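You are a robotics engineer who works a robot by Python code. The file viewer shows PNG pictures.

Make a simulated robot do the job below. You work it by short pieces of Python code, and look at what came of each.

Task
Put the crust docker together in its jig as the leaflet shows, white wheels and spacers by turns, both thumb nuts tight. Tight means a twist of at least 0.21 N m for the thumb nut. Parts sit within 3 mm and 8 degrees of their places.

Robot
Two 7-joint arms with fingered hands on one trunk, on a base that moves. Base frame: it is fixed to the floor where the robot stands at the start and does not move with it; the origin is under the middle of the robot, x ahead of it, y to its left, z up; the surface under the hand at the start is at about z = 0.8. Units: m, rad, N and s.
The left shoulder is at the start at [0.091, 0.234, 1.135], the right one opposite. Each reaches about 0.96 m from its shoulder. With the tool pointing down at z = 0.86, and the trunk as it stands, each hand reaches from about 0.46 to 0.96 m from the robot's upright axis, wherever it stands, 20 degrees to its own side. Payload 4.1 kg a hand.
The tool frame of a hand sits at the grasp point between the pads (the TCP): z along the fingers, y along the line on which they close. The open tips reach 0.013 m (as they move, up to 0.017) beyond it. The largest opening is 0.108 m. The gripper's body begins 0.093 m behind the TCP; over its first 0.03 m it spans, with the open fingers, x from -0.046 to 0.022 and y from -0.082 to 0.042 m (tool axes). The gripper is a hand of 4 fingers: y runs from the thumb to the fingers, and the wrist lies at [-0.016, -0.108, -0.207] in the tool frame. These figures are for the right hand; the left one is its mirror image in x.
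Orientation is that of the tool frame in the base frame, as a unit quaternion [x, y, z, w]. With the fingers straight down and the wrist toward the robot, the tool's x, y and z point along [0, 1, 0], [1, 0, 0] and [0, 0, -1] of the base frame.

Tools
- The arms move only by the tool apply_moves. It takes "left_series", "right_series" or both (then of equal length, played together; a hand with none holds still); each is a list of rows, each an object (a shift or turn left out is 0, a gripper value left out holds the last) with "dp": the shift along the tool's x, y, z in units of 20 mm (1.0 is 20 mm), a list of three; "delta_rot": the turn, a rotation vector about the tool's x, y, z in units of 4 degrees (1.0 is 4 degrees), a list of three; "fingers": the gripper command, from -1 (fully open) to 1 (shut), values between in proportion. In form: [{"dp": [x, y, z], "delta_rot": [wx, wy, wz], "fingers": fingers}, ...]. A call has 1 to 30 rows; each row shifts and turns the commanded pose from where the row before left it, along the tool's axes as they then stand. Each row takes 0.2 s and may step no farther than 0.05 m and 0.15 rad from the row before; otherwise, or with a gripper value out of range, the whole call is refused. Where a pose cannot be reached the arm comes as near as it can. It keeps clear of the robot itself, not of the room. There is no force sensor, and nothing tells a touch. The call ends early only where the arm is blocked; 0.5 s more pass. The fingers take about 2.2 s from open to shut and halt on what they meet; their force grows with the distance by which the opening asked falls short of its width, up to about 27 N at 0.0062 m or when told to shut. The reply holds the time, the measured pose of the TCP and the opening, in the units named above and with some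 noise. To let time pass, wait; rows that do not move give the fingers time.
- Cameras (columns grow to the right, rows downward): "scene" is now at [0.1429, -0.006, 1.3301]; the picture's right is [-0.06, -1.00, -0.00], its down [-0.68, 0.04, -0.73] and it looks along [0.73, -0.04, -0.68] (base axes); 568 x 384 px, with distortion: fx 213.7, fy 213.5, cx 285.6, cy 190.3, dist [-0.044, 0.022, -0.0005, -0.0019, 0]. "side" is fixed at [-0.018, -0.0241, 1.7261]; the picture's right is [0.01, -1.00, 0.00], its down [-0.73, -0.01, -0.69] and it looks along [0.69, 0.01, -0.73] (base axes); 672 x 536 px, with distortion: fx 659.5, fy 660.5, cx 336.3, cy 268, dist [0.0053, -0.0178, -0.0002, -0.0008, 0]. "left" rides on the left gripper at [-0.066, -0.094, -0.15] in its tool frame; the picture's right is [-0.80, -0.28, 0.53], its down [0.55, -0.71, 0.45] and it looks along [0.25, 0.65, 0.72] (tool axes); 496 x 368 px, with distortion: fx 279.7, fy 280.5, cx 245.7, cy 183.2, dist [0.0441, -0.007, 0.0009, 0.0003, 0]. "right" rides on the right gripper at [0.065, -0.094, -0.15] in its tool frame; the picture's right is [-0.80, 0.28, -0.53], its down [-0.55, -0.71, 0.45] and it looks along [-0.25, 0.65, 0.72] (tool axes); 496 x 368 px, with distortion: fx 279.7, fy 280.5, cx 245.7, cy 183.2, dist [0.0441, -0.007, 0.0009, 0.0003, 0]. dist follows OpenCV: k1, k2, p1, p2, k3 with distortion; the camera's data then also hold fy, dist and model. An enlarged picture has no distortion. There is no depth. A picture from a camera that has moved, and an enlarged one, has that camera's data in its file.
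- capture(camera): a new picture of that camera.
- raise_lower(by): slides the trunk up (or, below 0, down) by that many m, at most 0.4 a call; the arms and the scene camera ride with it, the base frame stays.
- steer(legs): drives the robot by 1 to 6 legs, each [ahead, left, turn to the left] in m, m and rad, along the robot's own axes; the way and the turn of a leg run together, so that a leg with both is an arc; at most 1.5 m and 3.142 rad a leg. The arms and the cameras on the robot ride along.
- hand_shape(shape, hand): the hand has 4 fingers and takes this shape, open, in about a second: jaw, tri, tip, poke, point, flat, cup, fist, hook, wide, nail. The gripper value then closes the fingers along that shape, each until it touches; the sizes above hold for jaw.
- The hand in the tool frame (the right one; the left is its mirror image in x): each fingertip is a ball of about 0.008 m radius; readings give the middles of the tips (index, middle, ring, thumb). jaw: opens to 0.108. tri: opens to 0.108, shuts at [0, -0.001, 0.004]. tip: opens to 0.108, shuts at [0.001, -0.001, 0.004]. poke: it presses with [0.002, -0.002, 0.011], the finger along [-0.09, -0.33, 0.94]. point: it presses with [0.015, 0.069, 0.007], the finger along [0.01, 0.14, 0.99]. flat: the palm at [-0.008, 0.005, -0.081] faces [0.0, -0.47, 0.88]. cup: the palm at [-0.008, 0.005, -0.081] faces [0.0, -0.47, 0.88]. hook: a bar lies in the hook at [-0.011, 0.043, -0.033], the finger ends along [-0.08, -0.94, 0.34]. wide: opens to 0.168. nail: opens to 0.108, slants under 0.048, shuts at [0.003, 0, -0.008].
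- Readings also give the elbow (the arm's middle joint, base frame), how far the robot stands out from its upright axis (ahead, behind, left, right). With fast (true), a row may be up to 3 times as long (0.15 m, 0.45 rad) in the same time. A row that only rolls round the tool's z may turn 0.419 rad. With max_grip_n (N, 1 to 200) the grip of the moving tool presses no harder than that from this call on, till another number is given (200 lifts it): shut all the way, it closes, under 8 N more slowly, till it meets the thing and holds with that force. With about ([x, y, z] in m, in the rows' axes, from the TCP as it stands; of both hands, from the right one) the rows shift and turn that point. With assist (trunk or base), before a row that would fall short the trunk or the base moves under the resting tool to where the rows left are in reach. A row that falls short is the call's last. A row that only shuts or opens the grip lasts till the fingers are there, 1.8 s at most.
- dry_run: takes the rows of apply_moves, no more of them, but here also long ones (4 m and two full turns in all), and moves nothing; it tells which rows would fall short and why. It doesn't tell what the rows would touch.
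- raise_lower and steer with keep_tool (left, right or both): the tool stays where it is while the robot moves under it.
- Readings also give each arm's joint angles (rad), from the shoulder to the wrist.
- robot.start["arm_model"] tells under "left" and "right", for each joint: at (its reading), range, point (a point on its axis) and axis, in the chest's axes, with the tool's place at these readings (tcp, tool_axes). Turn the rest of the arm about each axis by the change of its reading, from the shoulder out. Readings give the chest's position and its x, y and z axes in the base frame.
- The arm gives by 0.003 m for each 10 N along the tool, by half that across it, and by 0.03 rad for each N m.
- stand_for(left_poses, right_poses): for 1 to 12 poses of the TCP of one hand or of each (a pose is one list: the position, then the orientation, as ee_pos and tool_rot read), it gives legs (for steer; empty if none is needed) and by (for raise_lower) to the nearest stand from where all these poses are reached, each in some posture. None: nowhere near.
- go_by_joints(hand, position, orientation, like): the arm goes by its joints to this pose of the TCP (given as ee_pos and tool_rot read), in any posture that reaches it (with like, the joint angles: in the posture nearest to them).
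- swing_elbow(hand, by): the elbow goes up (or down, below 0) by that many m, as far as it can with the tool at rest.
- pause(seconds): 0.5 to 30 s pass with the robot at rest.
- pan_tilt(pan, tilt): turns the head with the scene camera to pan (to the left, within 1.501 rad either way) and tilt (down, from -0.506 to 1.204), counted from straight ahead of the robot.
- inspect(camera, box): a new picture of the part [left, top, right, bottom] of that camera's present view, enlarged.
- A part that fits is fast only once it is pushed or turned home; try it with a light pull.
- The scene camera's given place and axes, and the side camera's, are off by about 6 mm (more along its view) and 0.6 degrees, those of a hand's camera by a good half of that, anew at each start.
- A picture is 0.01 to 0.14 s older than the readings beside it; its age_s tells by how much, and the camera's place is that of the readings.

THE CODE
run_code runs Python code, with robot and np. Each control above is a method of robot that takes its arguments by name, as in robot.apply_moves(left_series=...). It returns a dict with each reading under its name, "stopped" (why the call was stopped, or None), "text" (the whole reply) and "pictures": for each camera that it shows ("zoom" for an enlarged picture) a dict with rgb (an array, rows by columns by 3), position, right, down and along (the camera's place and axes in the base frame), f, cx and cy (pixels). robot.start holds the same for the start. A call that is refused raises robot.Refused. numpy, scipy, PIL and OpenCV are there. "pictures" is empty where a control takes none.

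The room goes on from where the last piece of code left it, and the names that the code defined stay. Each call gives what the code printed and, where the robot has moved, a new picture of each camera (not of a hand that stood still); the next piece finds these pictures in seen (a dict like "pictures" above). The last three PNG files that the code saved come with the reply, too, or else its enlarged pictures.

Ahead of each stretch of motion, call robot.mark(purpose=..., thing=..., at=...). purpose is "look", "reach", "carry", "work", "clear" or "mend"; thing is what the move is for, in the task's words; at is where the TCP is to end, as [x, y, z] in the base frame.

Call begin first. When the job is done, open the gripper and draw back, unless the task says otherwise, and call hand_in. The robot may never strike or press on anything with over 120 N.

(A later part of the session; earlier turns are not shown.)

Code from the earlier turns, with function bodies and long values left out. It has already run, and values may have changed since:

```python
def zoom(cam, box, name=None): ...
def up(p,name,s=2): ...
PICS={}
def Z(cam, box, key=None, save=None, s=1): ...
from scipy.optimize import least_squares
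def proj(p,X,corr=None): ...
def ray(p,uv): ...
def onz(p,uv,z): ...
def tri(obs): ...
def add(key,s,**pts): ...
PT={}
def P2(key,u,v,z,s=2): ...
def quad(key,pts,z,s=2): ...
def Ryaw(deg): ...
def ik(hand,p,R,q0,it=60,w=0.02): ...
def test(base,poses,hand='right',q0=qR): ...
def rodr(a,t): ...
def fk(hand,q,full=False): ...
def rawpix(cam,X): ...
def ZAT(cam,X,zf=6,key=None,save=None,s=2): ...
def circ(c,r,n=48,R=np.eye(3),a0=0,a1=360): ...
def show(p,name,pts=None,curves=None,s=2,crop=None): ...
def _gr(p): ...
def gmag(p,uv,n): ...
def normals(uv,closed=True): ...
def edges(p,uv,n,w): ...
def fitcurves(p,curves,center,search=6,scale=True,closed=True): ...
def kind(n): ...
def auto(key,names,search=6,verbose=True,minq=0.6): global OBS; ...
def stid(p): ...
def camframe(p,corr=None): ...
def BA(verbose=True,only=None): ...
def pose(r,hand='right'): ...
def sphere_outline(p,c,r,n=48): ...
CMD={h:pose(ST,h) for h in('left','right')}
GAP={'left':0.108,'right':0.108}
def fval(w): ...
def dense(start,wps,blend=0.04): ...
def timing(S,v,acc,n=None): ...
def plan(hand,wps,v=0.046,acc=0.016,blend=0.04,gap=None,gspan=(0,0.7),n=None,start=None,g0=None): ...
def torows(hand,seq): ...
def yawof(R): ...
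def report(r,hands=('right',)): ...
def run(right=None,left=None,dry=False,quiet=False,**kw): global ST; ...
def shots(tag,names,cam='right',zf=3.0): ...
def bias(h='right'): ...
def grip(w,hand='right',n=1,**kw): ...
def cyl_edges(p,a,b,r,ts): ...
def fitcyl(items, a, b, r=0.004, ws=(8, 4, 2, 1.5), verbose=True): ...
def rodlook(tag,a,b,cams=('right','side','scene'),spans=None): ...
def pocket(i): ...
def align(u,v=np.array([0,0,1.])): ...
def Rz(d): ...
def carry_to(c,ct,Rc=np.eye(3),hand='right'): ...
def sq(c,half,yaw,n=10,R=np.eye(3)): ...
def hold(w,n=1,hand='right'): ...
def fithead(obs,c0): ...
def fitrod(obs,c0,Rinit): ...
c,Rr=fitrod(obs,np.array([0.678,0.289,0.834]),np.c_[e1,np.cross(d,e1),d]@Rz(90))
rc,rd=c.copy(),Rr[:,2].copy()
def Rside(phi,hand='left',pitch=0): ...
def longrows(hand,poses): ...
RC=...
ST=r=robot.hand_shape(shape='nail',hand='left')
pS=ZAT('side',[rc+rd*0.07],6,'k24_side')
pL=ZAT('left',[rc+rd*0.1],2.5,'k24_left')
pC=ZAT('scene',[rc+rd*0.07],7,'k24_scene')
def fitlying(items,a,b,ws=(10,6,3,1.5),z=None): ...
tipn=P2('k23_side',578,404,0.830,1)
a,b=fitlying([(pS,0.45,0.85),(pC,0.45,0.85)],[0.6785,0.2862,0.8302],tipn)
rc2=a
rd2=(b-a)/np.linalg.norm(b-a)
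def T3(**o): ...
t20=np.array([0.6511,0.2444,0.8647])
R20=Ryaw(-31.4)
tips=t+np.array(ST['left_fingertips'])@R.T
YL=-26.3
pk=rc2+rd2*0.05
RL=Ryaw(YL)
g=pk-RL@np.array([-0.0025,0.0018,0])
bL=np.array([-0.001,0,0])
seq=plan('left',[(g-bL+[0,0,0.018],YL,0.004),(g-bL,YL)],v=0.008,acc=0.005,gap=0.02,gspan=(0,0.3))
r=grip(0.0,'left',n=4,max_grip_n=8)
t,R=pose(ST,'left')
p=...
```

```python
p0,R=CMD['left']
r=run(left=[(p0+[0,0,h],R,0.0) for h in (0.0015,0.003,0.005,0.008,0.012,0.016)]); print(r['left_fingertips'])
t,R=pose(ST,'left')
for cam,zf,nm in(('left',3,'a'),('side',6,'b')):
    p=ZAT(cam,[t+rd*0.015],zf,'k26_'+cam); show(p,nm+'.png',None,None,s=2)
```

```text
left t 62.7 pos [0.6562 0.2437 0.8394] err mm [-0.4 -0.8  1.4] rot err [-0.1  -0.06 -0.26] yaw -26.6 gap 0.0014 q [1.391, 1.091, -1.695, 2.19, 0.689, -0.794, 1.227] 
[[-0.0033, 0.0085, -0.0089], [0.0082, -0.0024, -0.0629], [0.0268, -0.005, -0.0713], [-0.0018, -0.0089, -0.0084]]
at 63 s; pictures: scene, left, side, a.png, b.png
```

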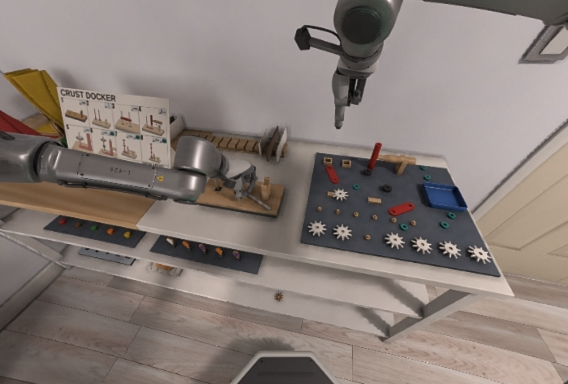

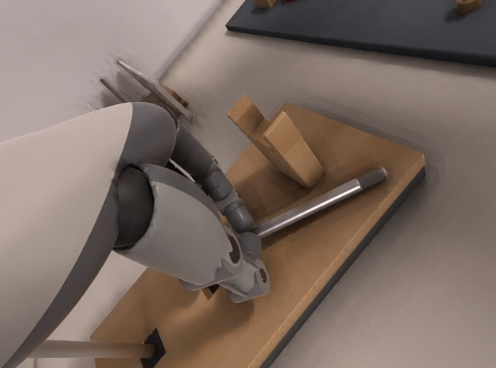

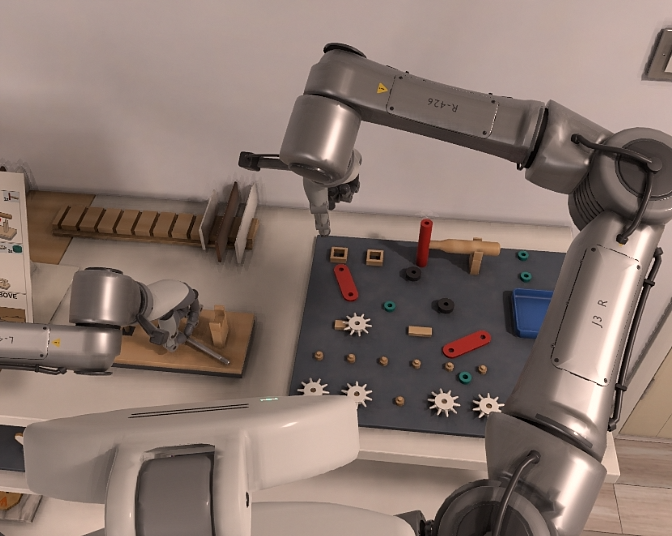

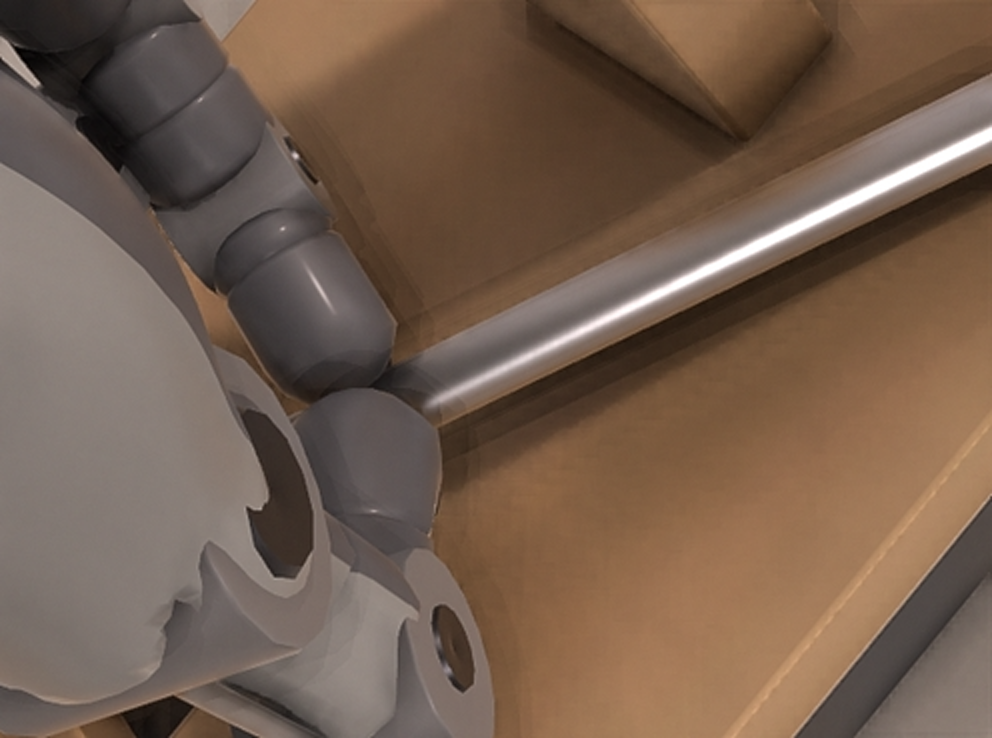

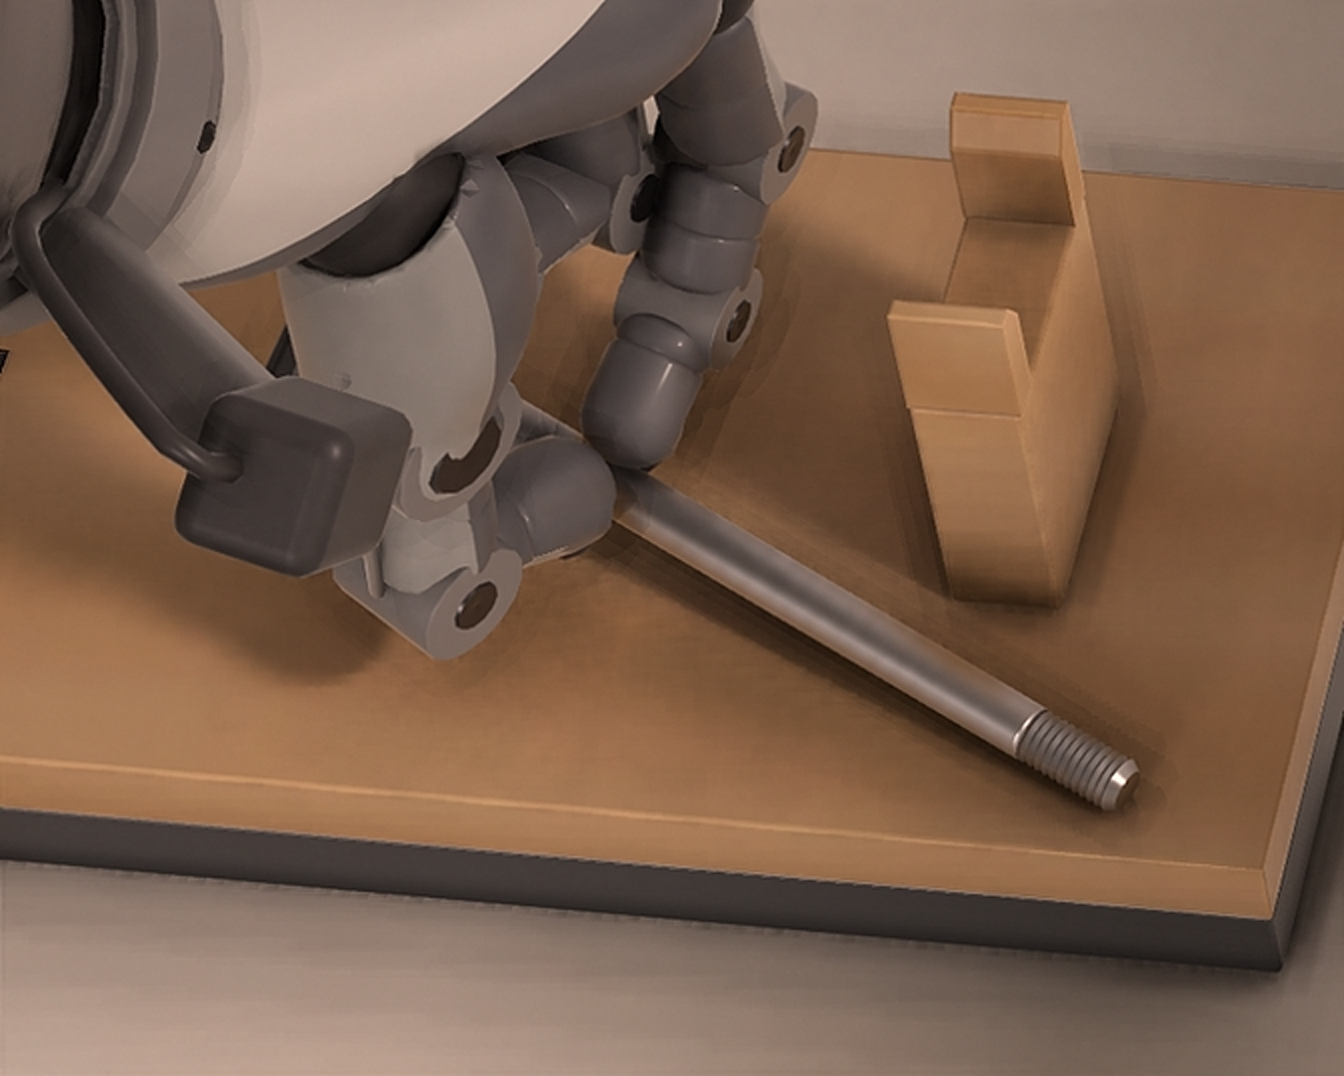

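```python
tipn=P2('k26_side',1125,787,0.830); t,R=pose(ST,'left'); pin=t+R@np.array([-0.0025,0.0005,-0.003])
az=np.degrees(np.arctan2(*(tipn-pin)[[1,0]])); s_pin=0.1368-np.linalg.norm(tipn-pin); print(tipn,pin,az,s_pin)
azt=-148; dt=np.array([np.cos(np.radians(azt)),np.sin(np.radians(azt)),0]); pt_=np.array([0.6795,0.2855,0])+dt*s_pin; pt_[2]=pin[2]
pn,Rn=carry_to(pin,pt_,Rz(azt-az),'left'); print(pn,yawof(Rn))
robot.mark(purpose="mend", thing="second rod", at=[float(pn[0]),float(pn[1]),0.827])
r=run(left=plan('left',[(pn,Rn,0.004),((pn[0],pn[1],0.8235),Rn)],v=0.016,acc=0.005)); print(r['left_fingertips'])
p=ZAT('side',[pt_+dt*0.02],6,'k27_side'); show(p,'a.png')
```

```text
[0.6134 0.1639 0.83  ] [0.6555 0.2412 0.8424] -118.55073609086745 0.04786269619193409
[0.6415 0.2625 0.838 ] -55.749263909132544
left t 66.4 pos [0.6407 0.2622 0.8265] err mm [-0.8 -0.3  3. ] rot err [-0.36  0.01  0.19] yaw -55.6 gap 0.0015 q [1.593, 1.124, -1.974, 2.115, 1.096, -0.319, 0.504] 
[[-0.0033, 0.0085, -0.0089], [0.0082, -0.0024, -0.0629], [0.0268, -0.005, -0.0713], [-0.0018, -0.0089, -0.0084]]
at 66 s; pictures: scene, left, side, a.png
```

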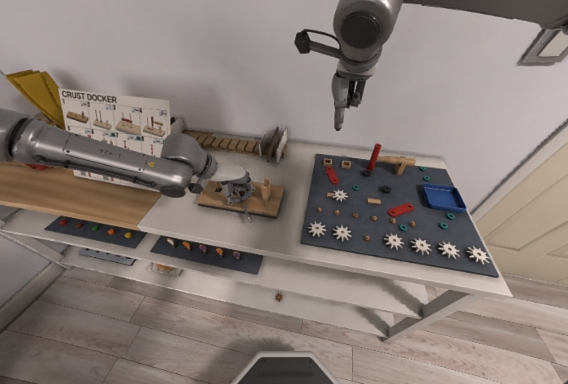

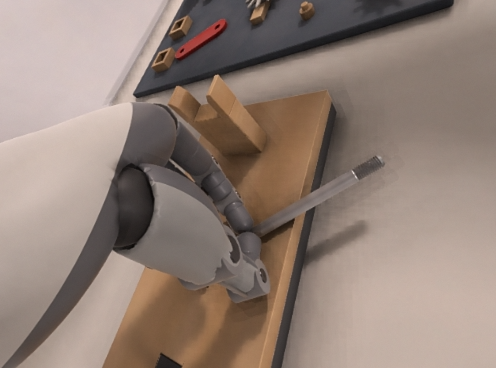

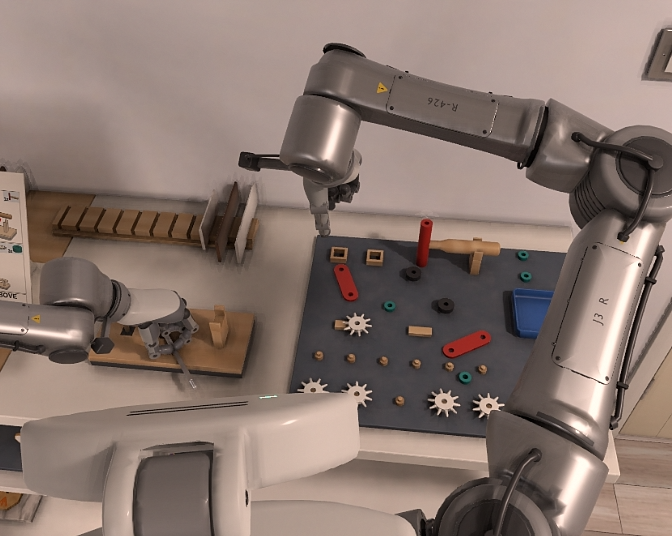

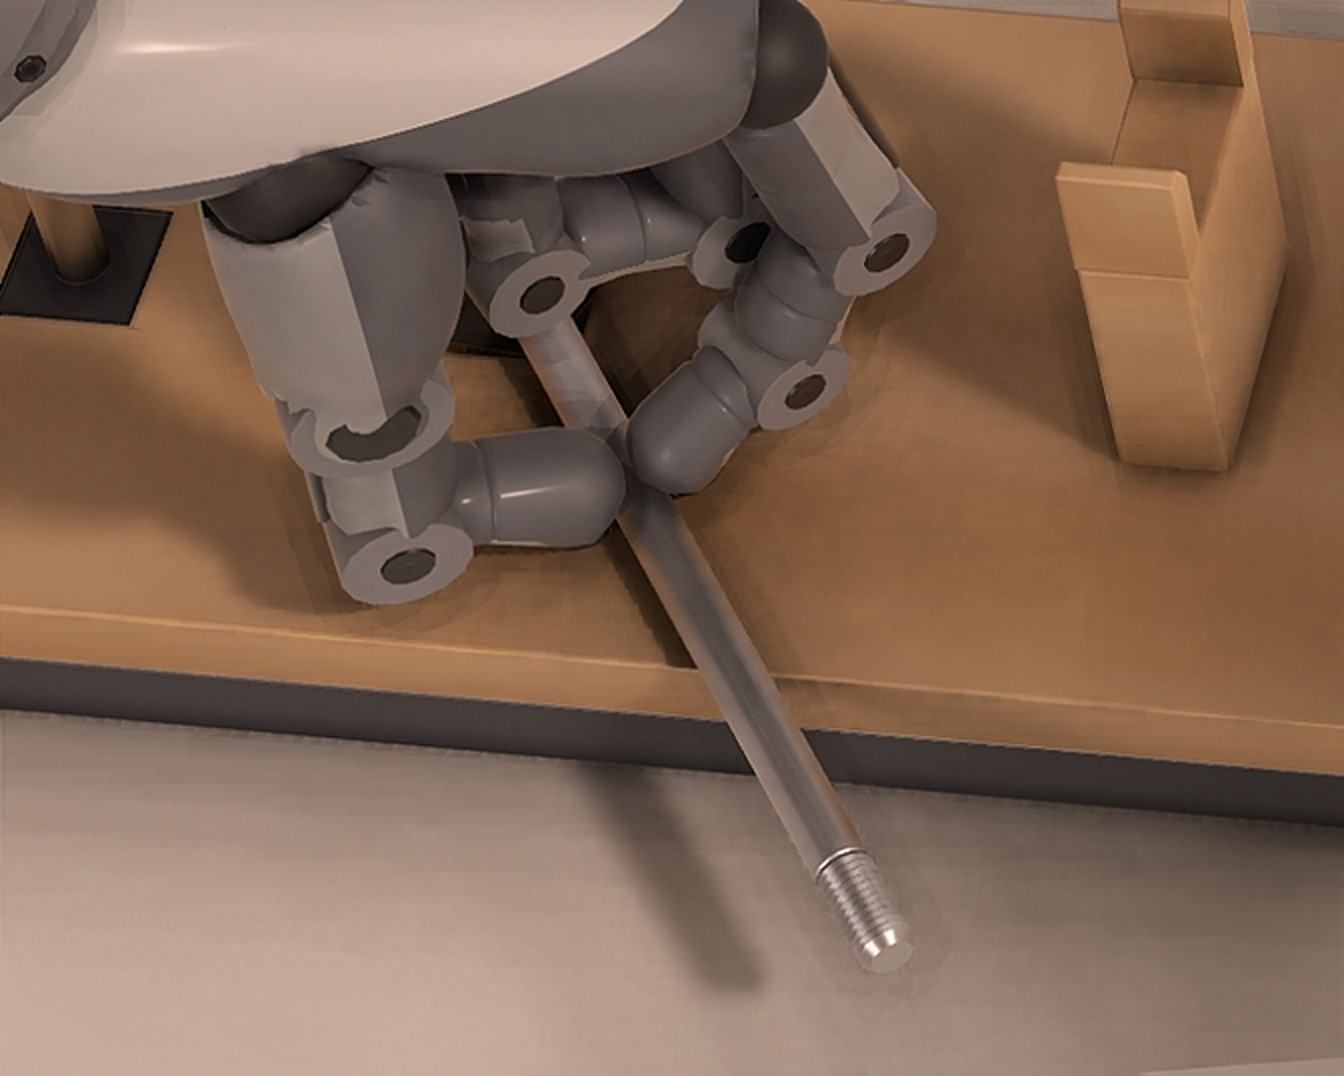

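```python
r=run(left=hold(0.018,1,'left'),quiet=True)
p0,R=CMD['left']
robot.mark(purpose="mend", thing="second rod", at=[0.583,0.226,0.915])
r=run(left=plan('left',[(p0+[0,0,0.04],R,0.025),((0.583,0.226,0.915),R)],acc=0.01))
ST=r=robot.hand_shape(shape='jaw',hand='left'); GAP['left']=0.108; print(r['left_fingertips'])
```

```text
left t 69.9 pos [0.5843 0.2269 0.9161] err mm [1.3 0.9 1.1] rot err [-0.25  0.04  0.19] yaw -55.6 gap 0.0192 q [1.758, 1.227, -1.925, 2.368, 1.107, -0.466, 0.663] 
[[-0.0076, 0.0577, 0.0051], [0.0095, 0.0531, 0.0039], [0.0277, 0.0524, 0.0014], [0.0069, -0.0583, 0.0015]]
at 71 s; pictures: scene, left, side
```

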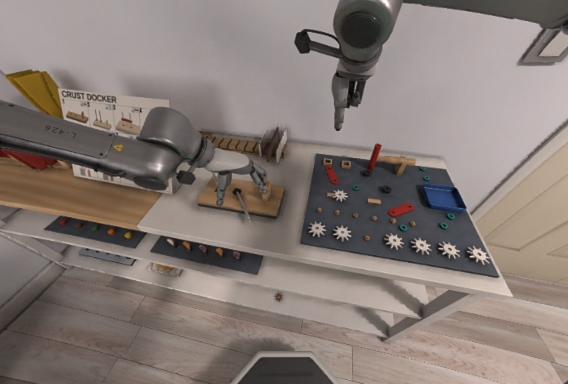

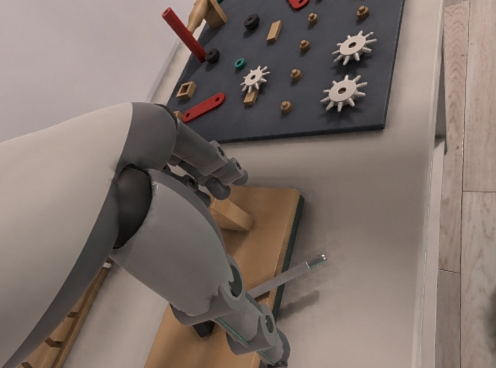

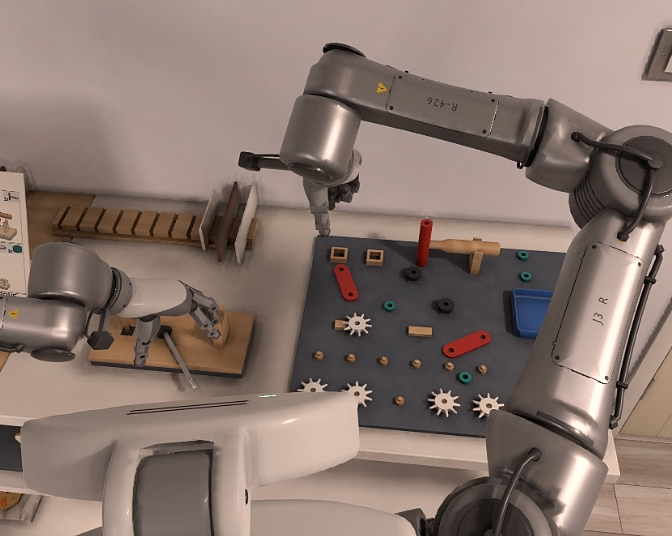

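```python
c0=np.array([0.675,0.283,0.833])
for cam,zf,nm in(('left',2.0,'a'),('scene',6,'b'),('side',6,'c')):
    p=ZAT(cam,[c0,c0+dt*0.13],zf,'k28_'+cam); show(p,nm+'.png',{n:PT[n] for n in PT if n[0] in 'Pjf'})
```

```text
at 71 s; pictures: a.png, b.png, c.png
```

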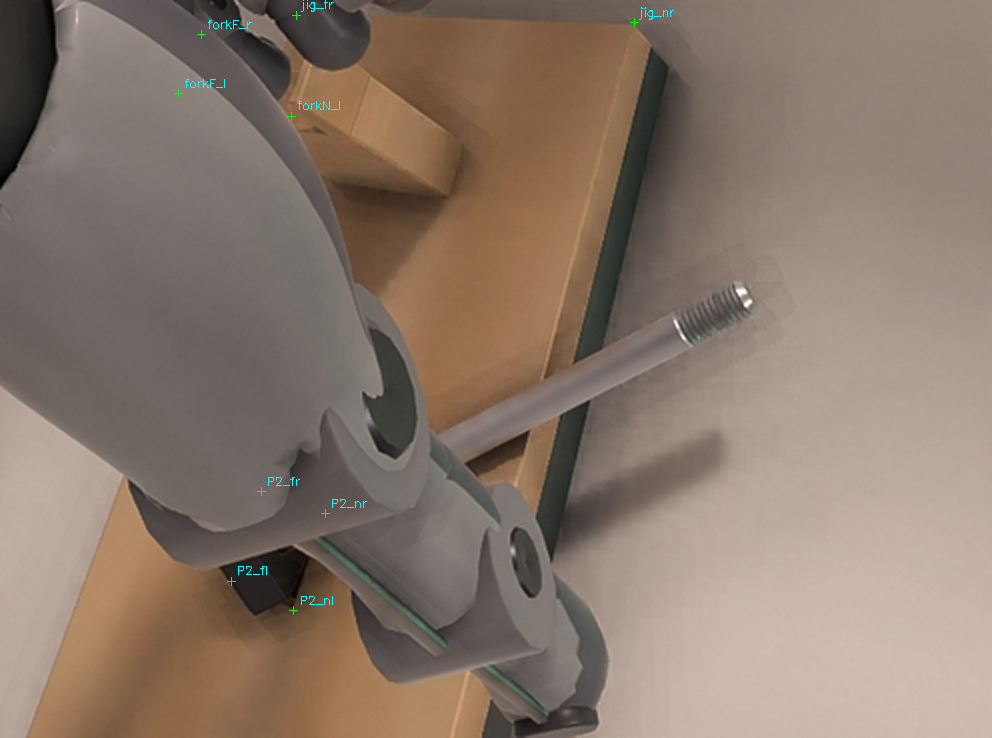

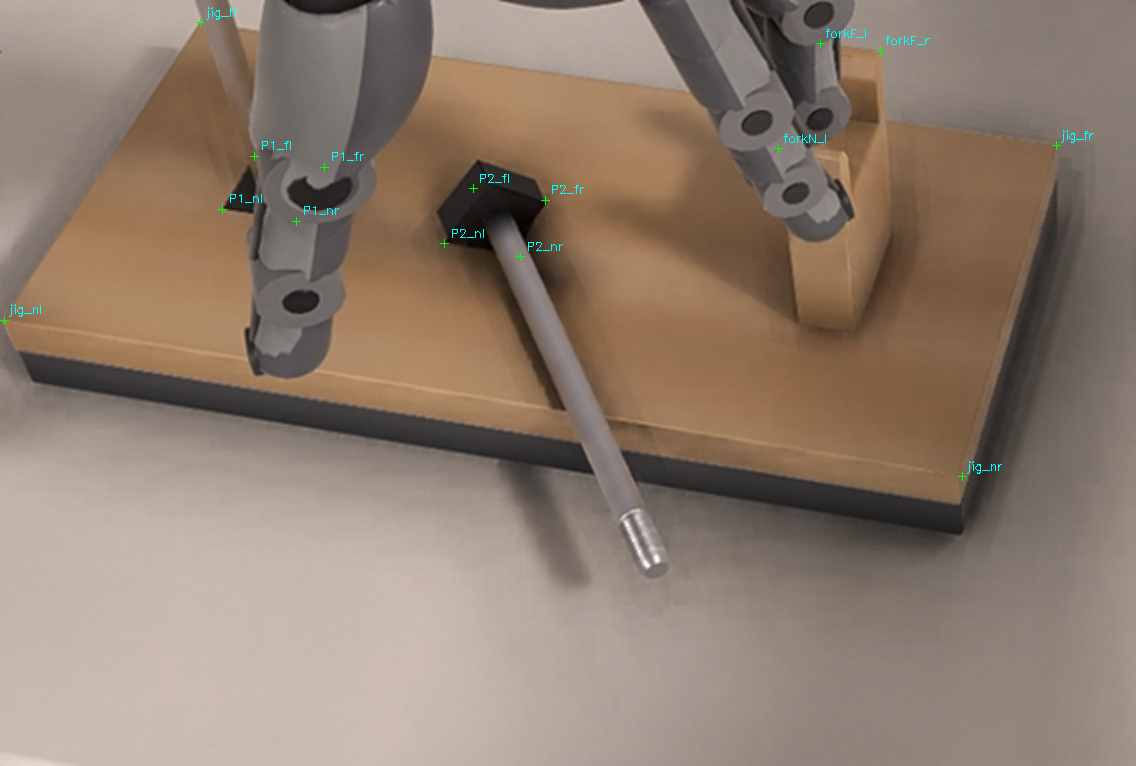

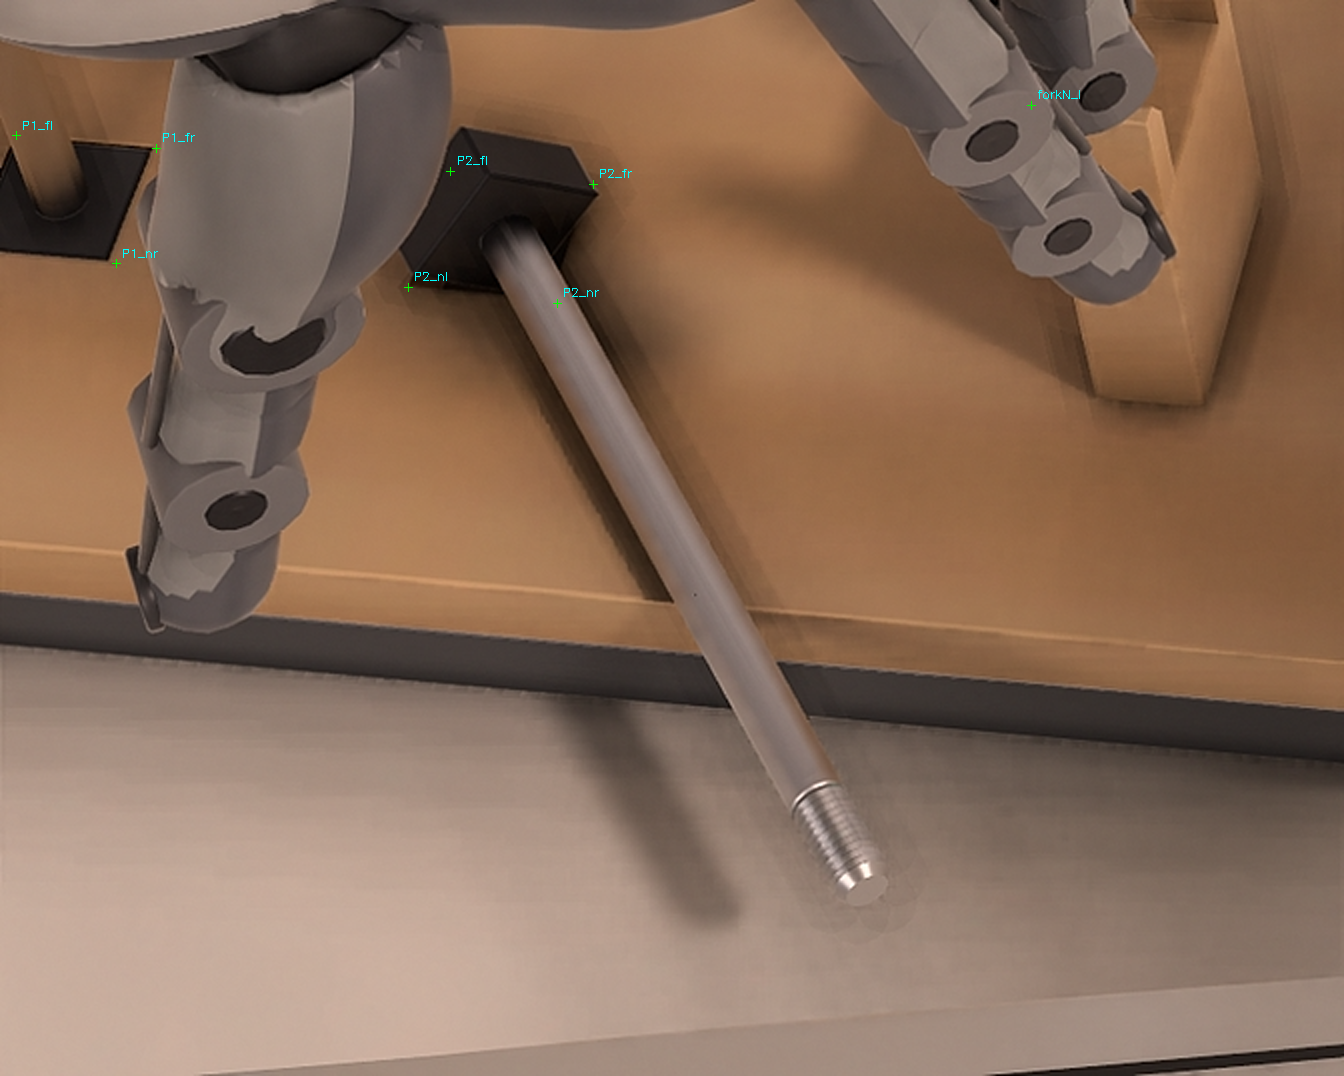

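```python
obs={'k28_side':dict(T1=(488,172),T2=(599,192),T4=(416,283),B1=(463,127),B2=(570,147),tip=(866,890),thr=(817,803)),
'k28_left':dict(tip=(748,296),thr=(686,330)),
'k28_scene':dict(tip=(655,570),thr=(635,520),T2=(546,199),B1=(478,160),B4=(437,212))}
c,Rr=fitrod(obs,np.array([0.678,0.286,0.831]),Rz(-26)@Rr); rd=Rr[:,2]; rc=c
print(c,Rr,'az',np.degrees(np.arctan2(rd[1],rd[0])),'pitch',np.degrees(np.arcsin(rd[2])))
def graspR(roll):
    x=-rd; z=np.array([0,0,-1.]); z=z-x*(x@z); z/=np.linalg.norm(z); Rg_=np.c_[x,np.cross(z,x),z]
    return rodr(rd,np.radians(roll))@Rg_
def headphi(Rg_):
    e=Rg_.T@Rr[:,0]; Rf=Rside(0)@e; hy=np.degrees(np.arctan2(Rf[1],Rf[0])); return (-5-hy+45)%90-45
for roll in (-25,-15,0,15,25):
    Rg_=graspR(roll); print(roll,'tool z',Rg_[:,2].round(2),'phi',round(headphi(Rg_),1))
C=np.array(ST['chest position'])
for phi in (-45,-30,-15,0,15,30):
    q,e,m=ik('left',RC.T@(np.array([0.675,0.283,0.93])-C),RC.T@Rside(phi),[0.3,0.2,-0.8,2.0,-0.7,-1.0,2.2],60); pts=fk('left',q,True)[2]@RC.T+C; print(phi,q.round(2),round(e,4),round(m,2),'elbow',pts[3].round(2),'w',pts[5].round(2))
```

```text
res [-0.  2. -0.  0. -1. -4. -0.  1.  1. -1. -1. -1.  1.  1.  0.  0. -0. -1.  0. -0. -0.  1.  0.  1. -0. -0.  0. -0.]
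[0.6791 0.2856 0.8323] [[-0.4005 -0.3611 -0.8402]
 [ 0.5927  0.5953 -0.5391]
 [ 0.6948 -0.7159 -0.0244]] az -147.31690785996108 pitch -1.4003531800564986
-25 tool z [-0.21  0.37 -0.91] phi 14.2
-15 tool z [-0.12  0.23 -0.97] phi 24.2
0 tool z [ 0.02  0.01 -1.  ] phi 39.2
15 tool z [ 0.16 -0.2  -0.97] phi -35.8
25 tool z [ 0.25 -0.34 -0.91] phi -25.8
-45 [ 0.04  0.17 -0.27  2.17 -0.03 -0.6   1.77] 0.0 0.34 elbow [0.16 0.36 0.74] w [0.45 0.35 0.91]
-30 [ 0.01 -0.02 -0.31  2.11 -0.56 -0.63  2.03] 0.0 0.38 elbow [0.16 0.29 0.74] w [0.44 0.29 0.91]
-15 [ 0.03 -0.08 -0.37  2.   -1.06 -0.76  2.41] 0.0 0.32 elbow [0.17 0.26 0.74] w [0.45 0.23 0.91]
0 [ 0.13 -0.04 -0.49  1.88 -1.31 -1.12  2.65] 0.0 0.35 elbow [0.2  0.28 0.74] w [0.47 0.17 0.91]
15 [ 0.25 -0.09 -0.53  1.71 -1.45 -1.43  2.75] 0.0 0.25 elbow [0.24 0.26 0.76] w [0.5  0.12 0.91]
30 [ 0.36 -0.17 -0.47  1.51 -1.57 -1.66  2.82] 0.0 0.18 elbow [0.28 0.23 0.78] w [0.55 0.09 0.91]
at 71 s; pictures: none, as the robot has not moved
```

```python
ST=r=robot.hand_shape(shape='tri',hand='left'); GAP['left']=0.108; print(r['left_fingertips'])
RG=graspR(24); gp=rc+rd*0.111; g=gp-RG@np.array([0,-0.0005,0.002]); bL=np.array([0,0,0.002])
robot.mark(purpose="mend", thing="second rod", at=[float(v) for v in g])
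seq=plan('left',[(g-bL-RG[:,2]*0.05,RG,0.02),(g-bL,RG)],v=0.014,acc=0.005,gap=0.024,gspan=(0,0.6))
r=run(left=seq,dry=True)
assert 'every row' in r['text']
r=run(left=seq); print(r['left_fingertips'],pose(r,'left')[0]-g)
t,R=pose(ST,'left'); tips=t+np.array(ST['left_fingertips'])@R.T; print('rod in tool',R.T@(gp-t),R.T@rd)
for cam,zf,nm in(('left',3,'a'),('scene',7,'b')):
    p=ZAT(cam,[t],zf,'k29_'+cam); show(p,nm+'.png',None,cyl_edges(p,rc,rc+rd*0.137,0.004,np.linspace(0.1,1,30)))
```

```text
[[-0.0085, 0.0609, 0.0042], [0.0102, 0.0617, 0.0038], [0.0271, -0.0075, -0.055], [0.0074, -0.0601, 0.0023]]
17 rows: every row is in reach
left fingertips at the last pose, as now bent (base frame): [[0.608, 0.173, 0.852], [0.624, 0.182, 0.853], [0.59, 0.265, 0.878], [0.561, 0.276, 0.804]]
left t 75.6 pos [0.5846 0.2269 0.8309] err mm [-1.   0.9  1.3] rot err [-0.1   0.24  0.21] yaw -57.6 gap 0.0243 q [0.88, 1.244, -1.417, 2.239, 0.316, -0.204, 0.819] 
[[-0.0087, 0.0203, 0.0044], [0.0108, 0.0197, 0.0044], [0.0265, -0.0066, -0.0584], [0.001, -0.0197, 0.0029]] [-0.001   0.0009 -0.0007]
rod in tool [0.0004 0.0009 0.0019] [-0.9986 -0.0051  0.0027]
at 76 s; pictures: scene, left, side, a.png, b.png
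```

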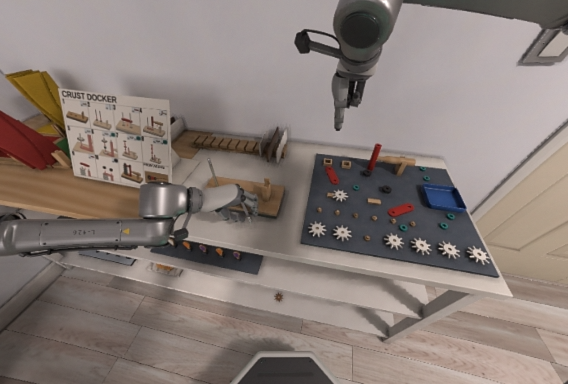

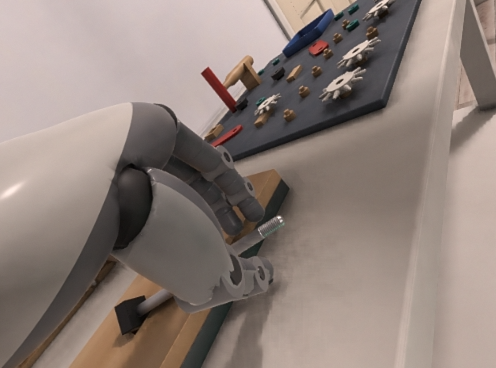

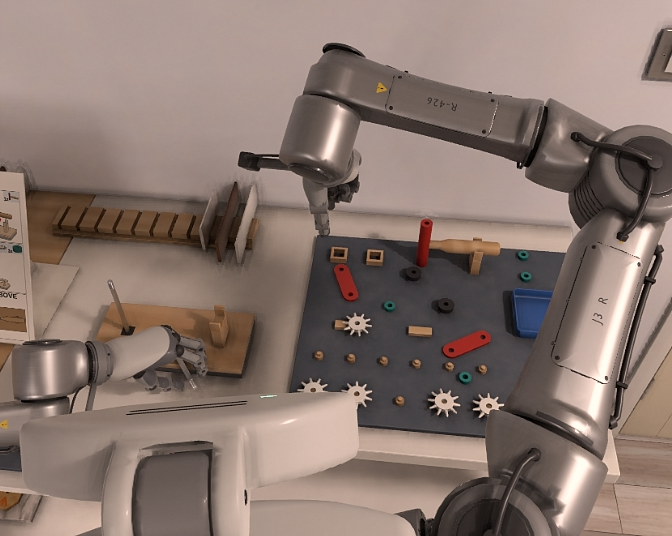

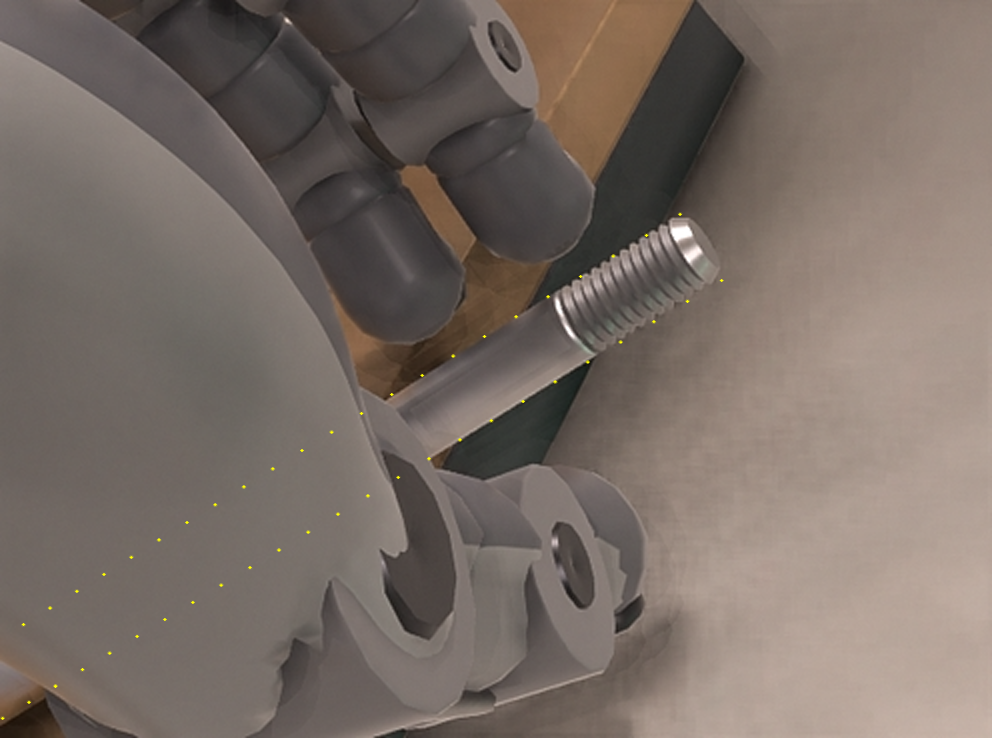

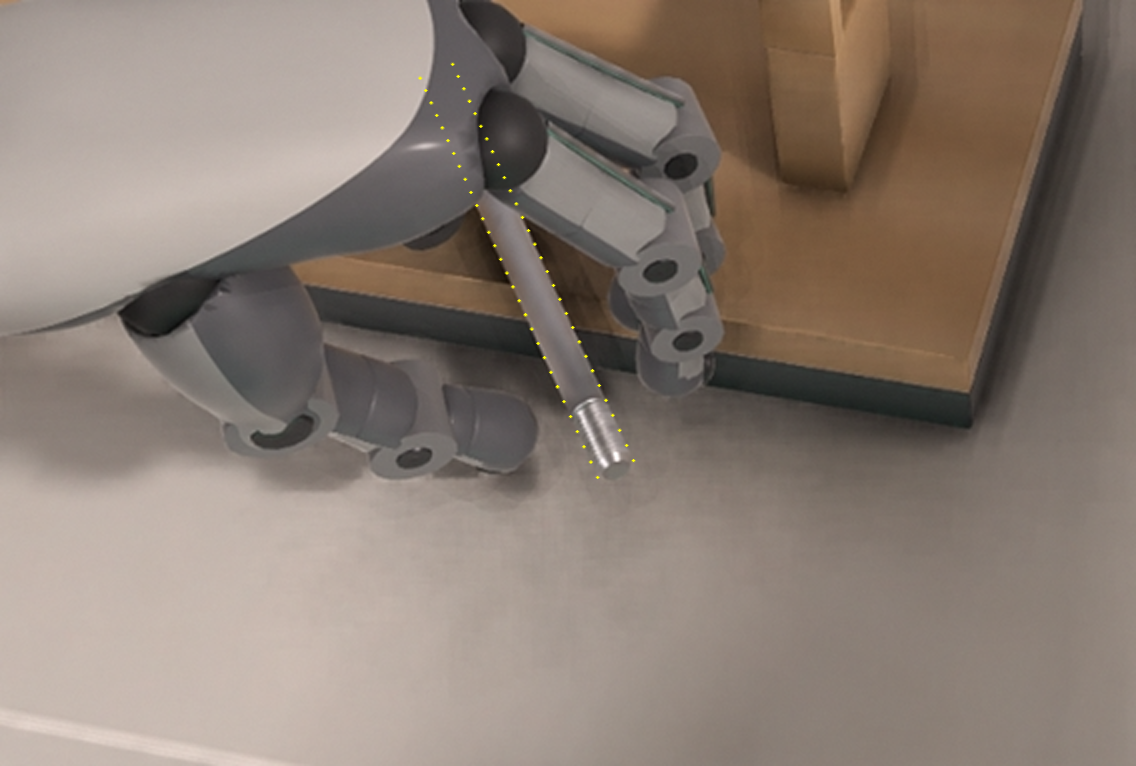

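```python
r=grip(0.0,'left',n=2,max_grip_n=18)
p=ZAT('left',[t+R@np.array([0.02,0,0])],2,'k30_left'); show(p,'a.png')
assert r['left_finger_gap']>0.002
p0,R=CMD['left']
r=run(left=plan('left',[(p0+[0,0,0.025],R)],acc=0.004)); print(r['left_fingertips'])
t,R=pose(ST,'left')
for cam,zf,nm in(('left',2,'b'),('side',6,'c')):
    p=ZAT(cam,[t+R@np.array([0.04,0,0])],zf,'k31_'+cam); show(p,nm+'.png',s=2 if cam!='side' else 1)
```

```text
left t 77.5 pos [0.5845 0.227  0.8311] err mm [-1.1  1.   1.5] rot err [-0.1   0.24  0.21] yaw -57.6 gap 0.0 q [0.88, 1.246, -1.417, 2.239, 0.314, -0.204, 0.819] 
[[-0.0105, 0.0074, 0.0051], [0.01, 0.002, 0.0026], [0.0276, -0.0079, -0.0608], [-0.0024, -0.0053, 0.0024]]
Traceback (most recent call last):
  File "code66", line 3, in <module>
    assert r['left_finger_gap']>0.002
           ^^^^^^^^^^^^^^^^^^^^^^^^^^
AssertionError
at 78 s; pictures: scene, left, side, a.png
```

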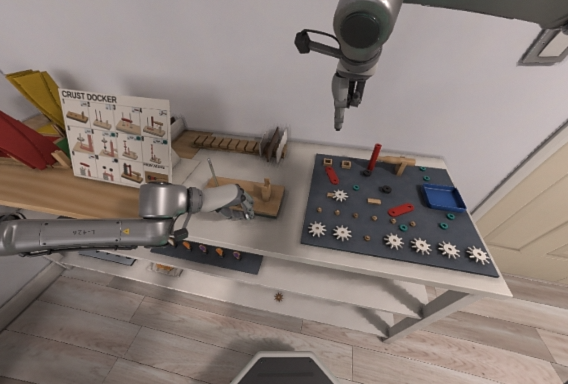

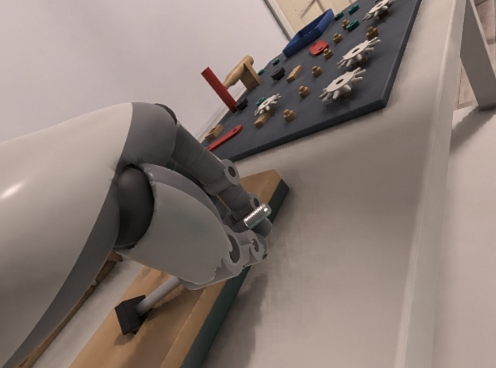

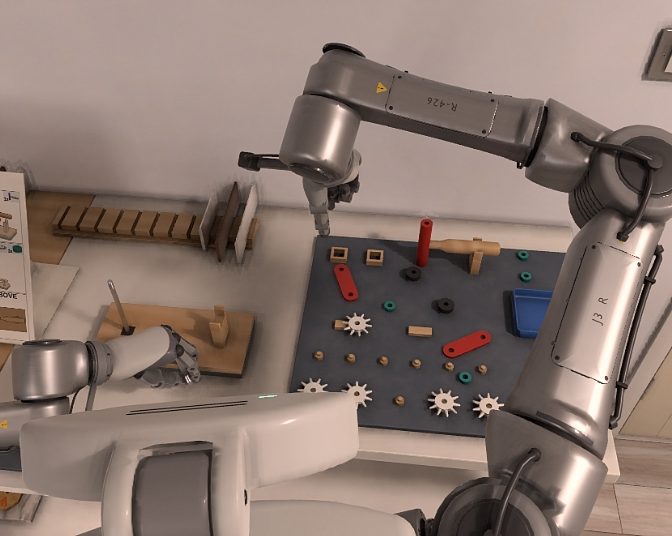

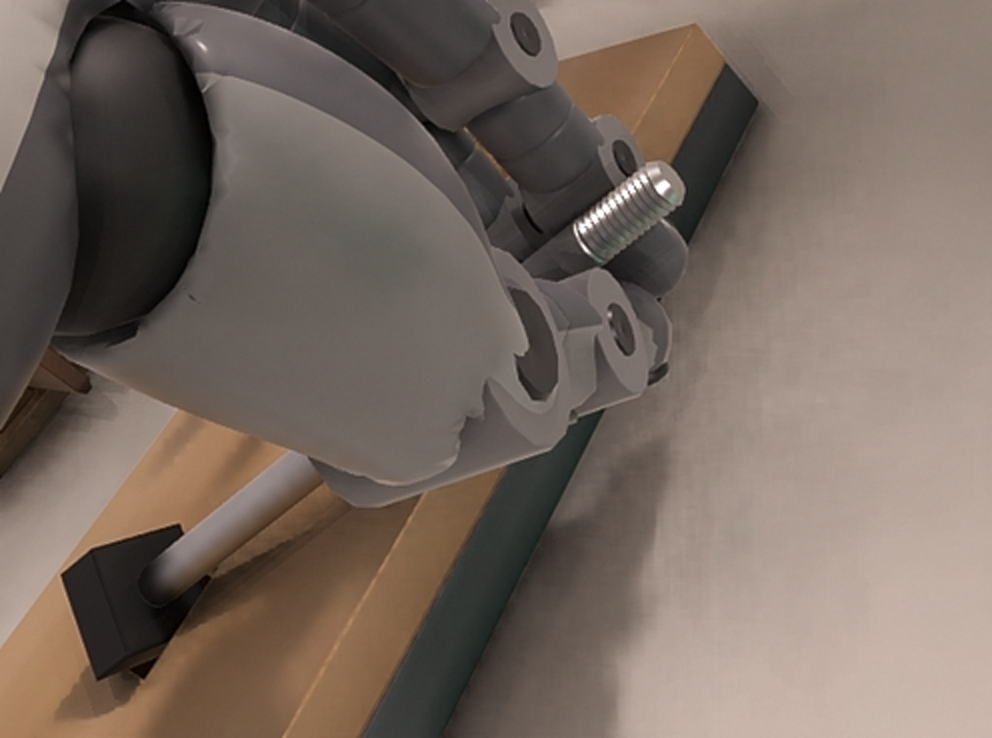

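```python
t,R=pose(ST,'left')
for cam,zf,nm in(('scene',8,'a'),('side',8,'b')):
    p=ZAT(cam,[t+R@np.array([0.0,0,-0.01])],zf,'k30_'+cam); show(p,nm+'.png')
p=ZAT('left',[t+R@np.array([-0.01,0,-0.01])],5,'k30_left2'); show(p,'c.png')
```

```text
at 78 s; pictures: a.png, b.png, c.png
```

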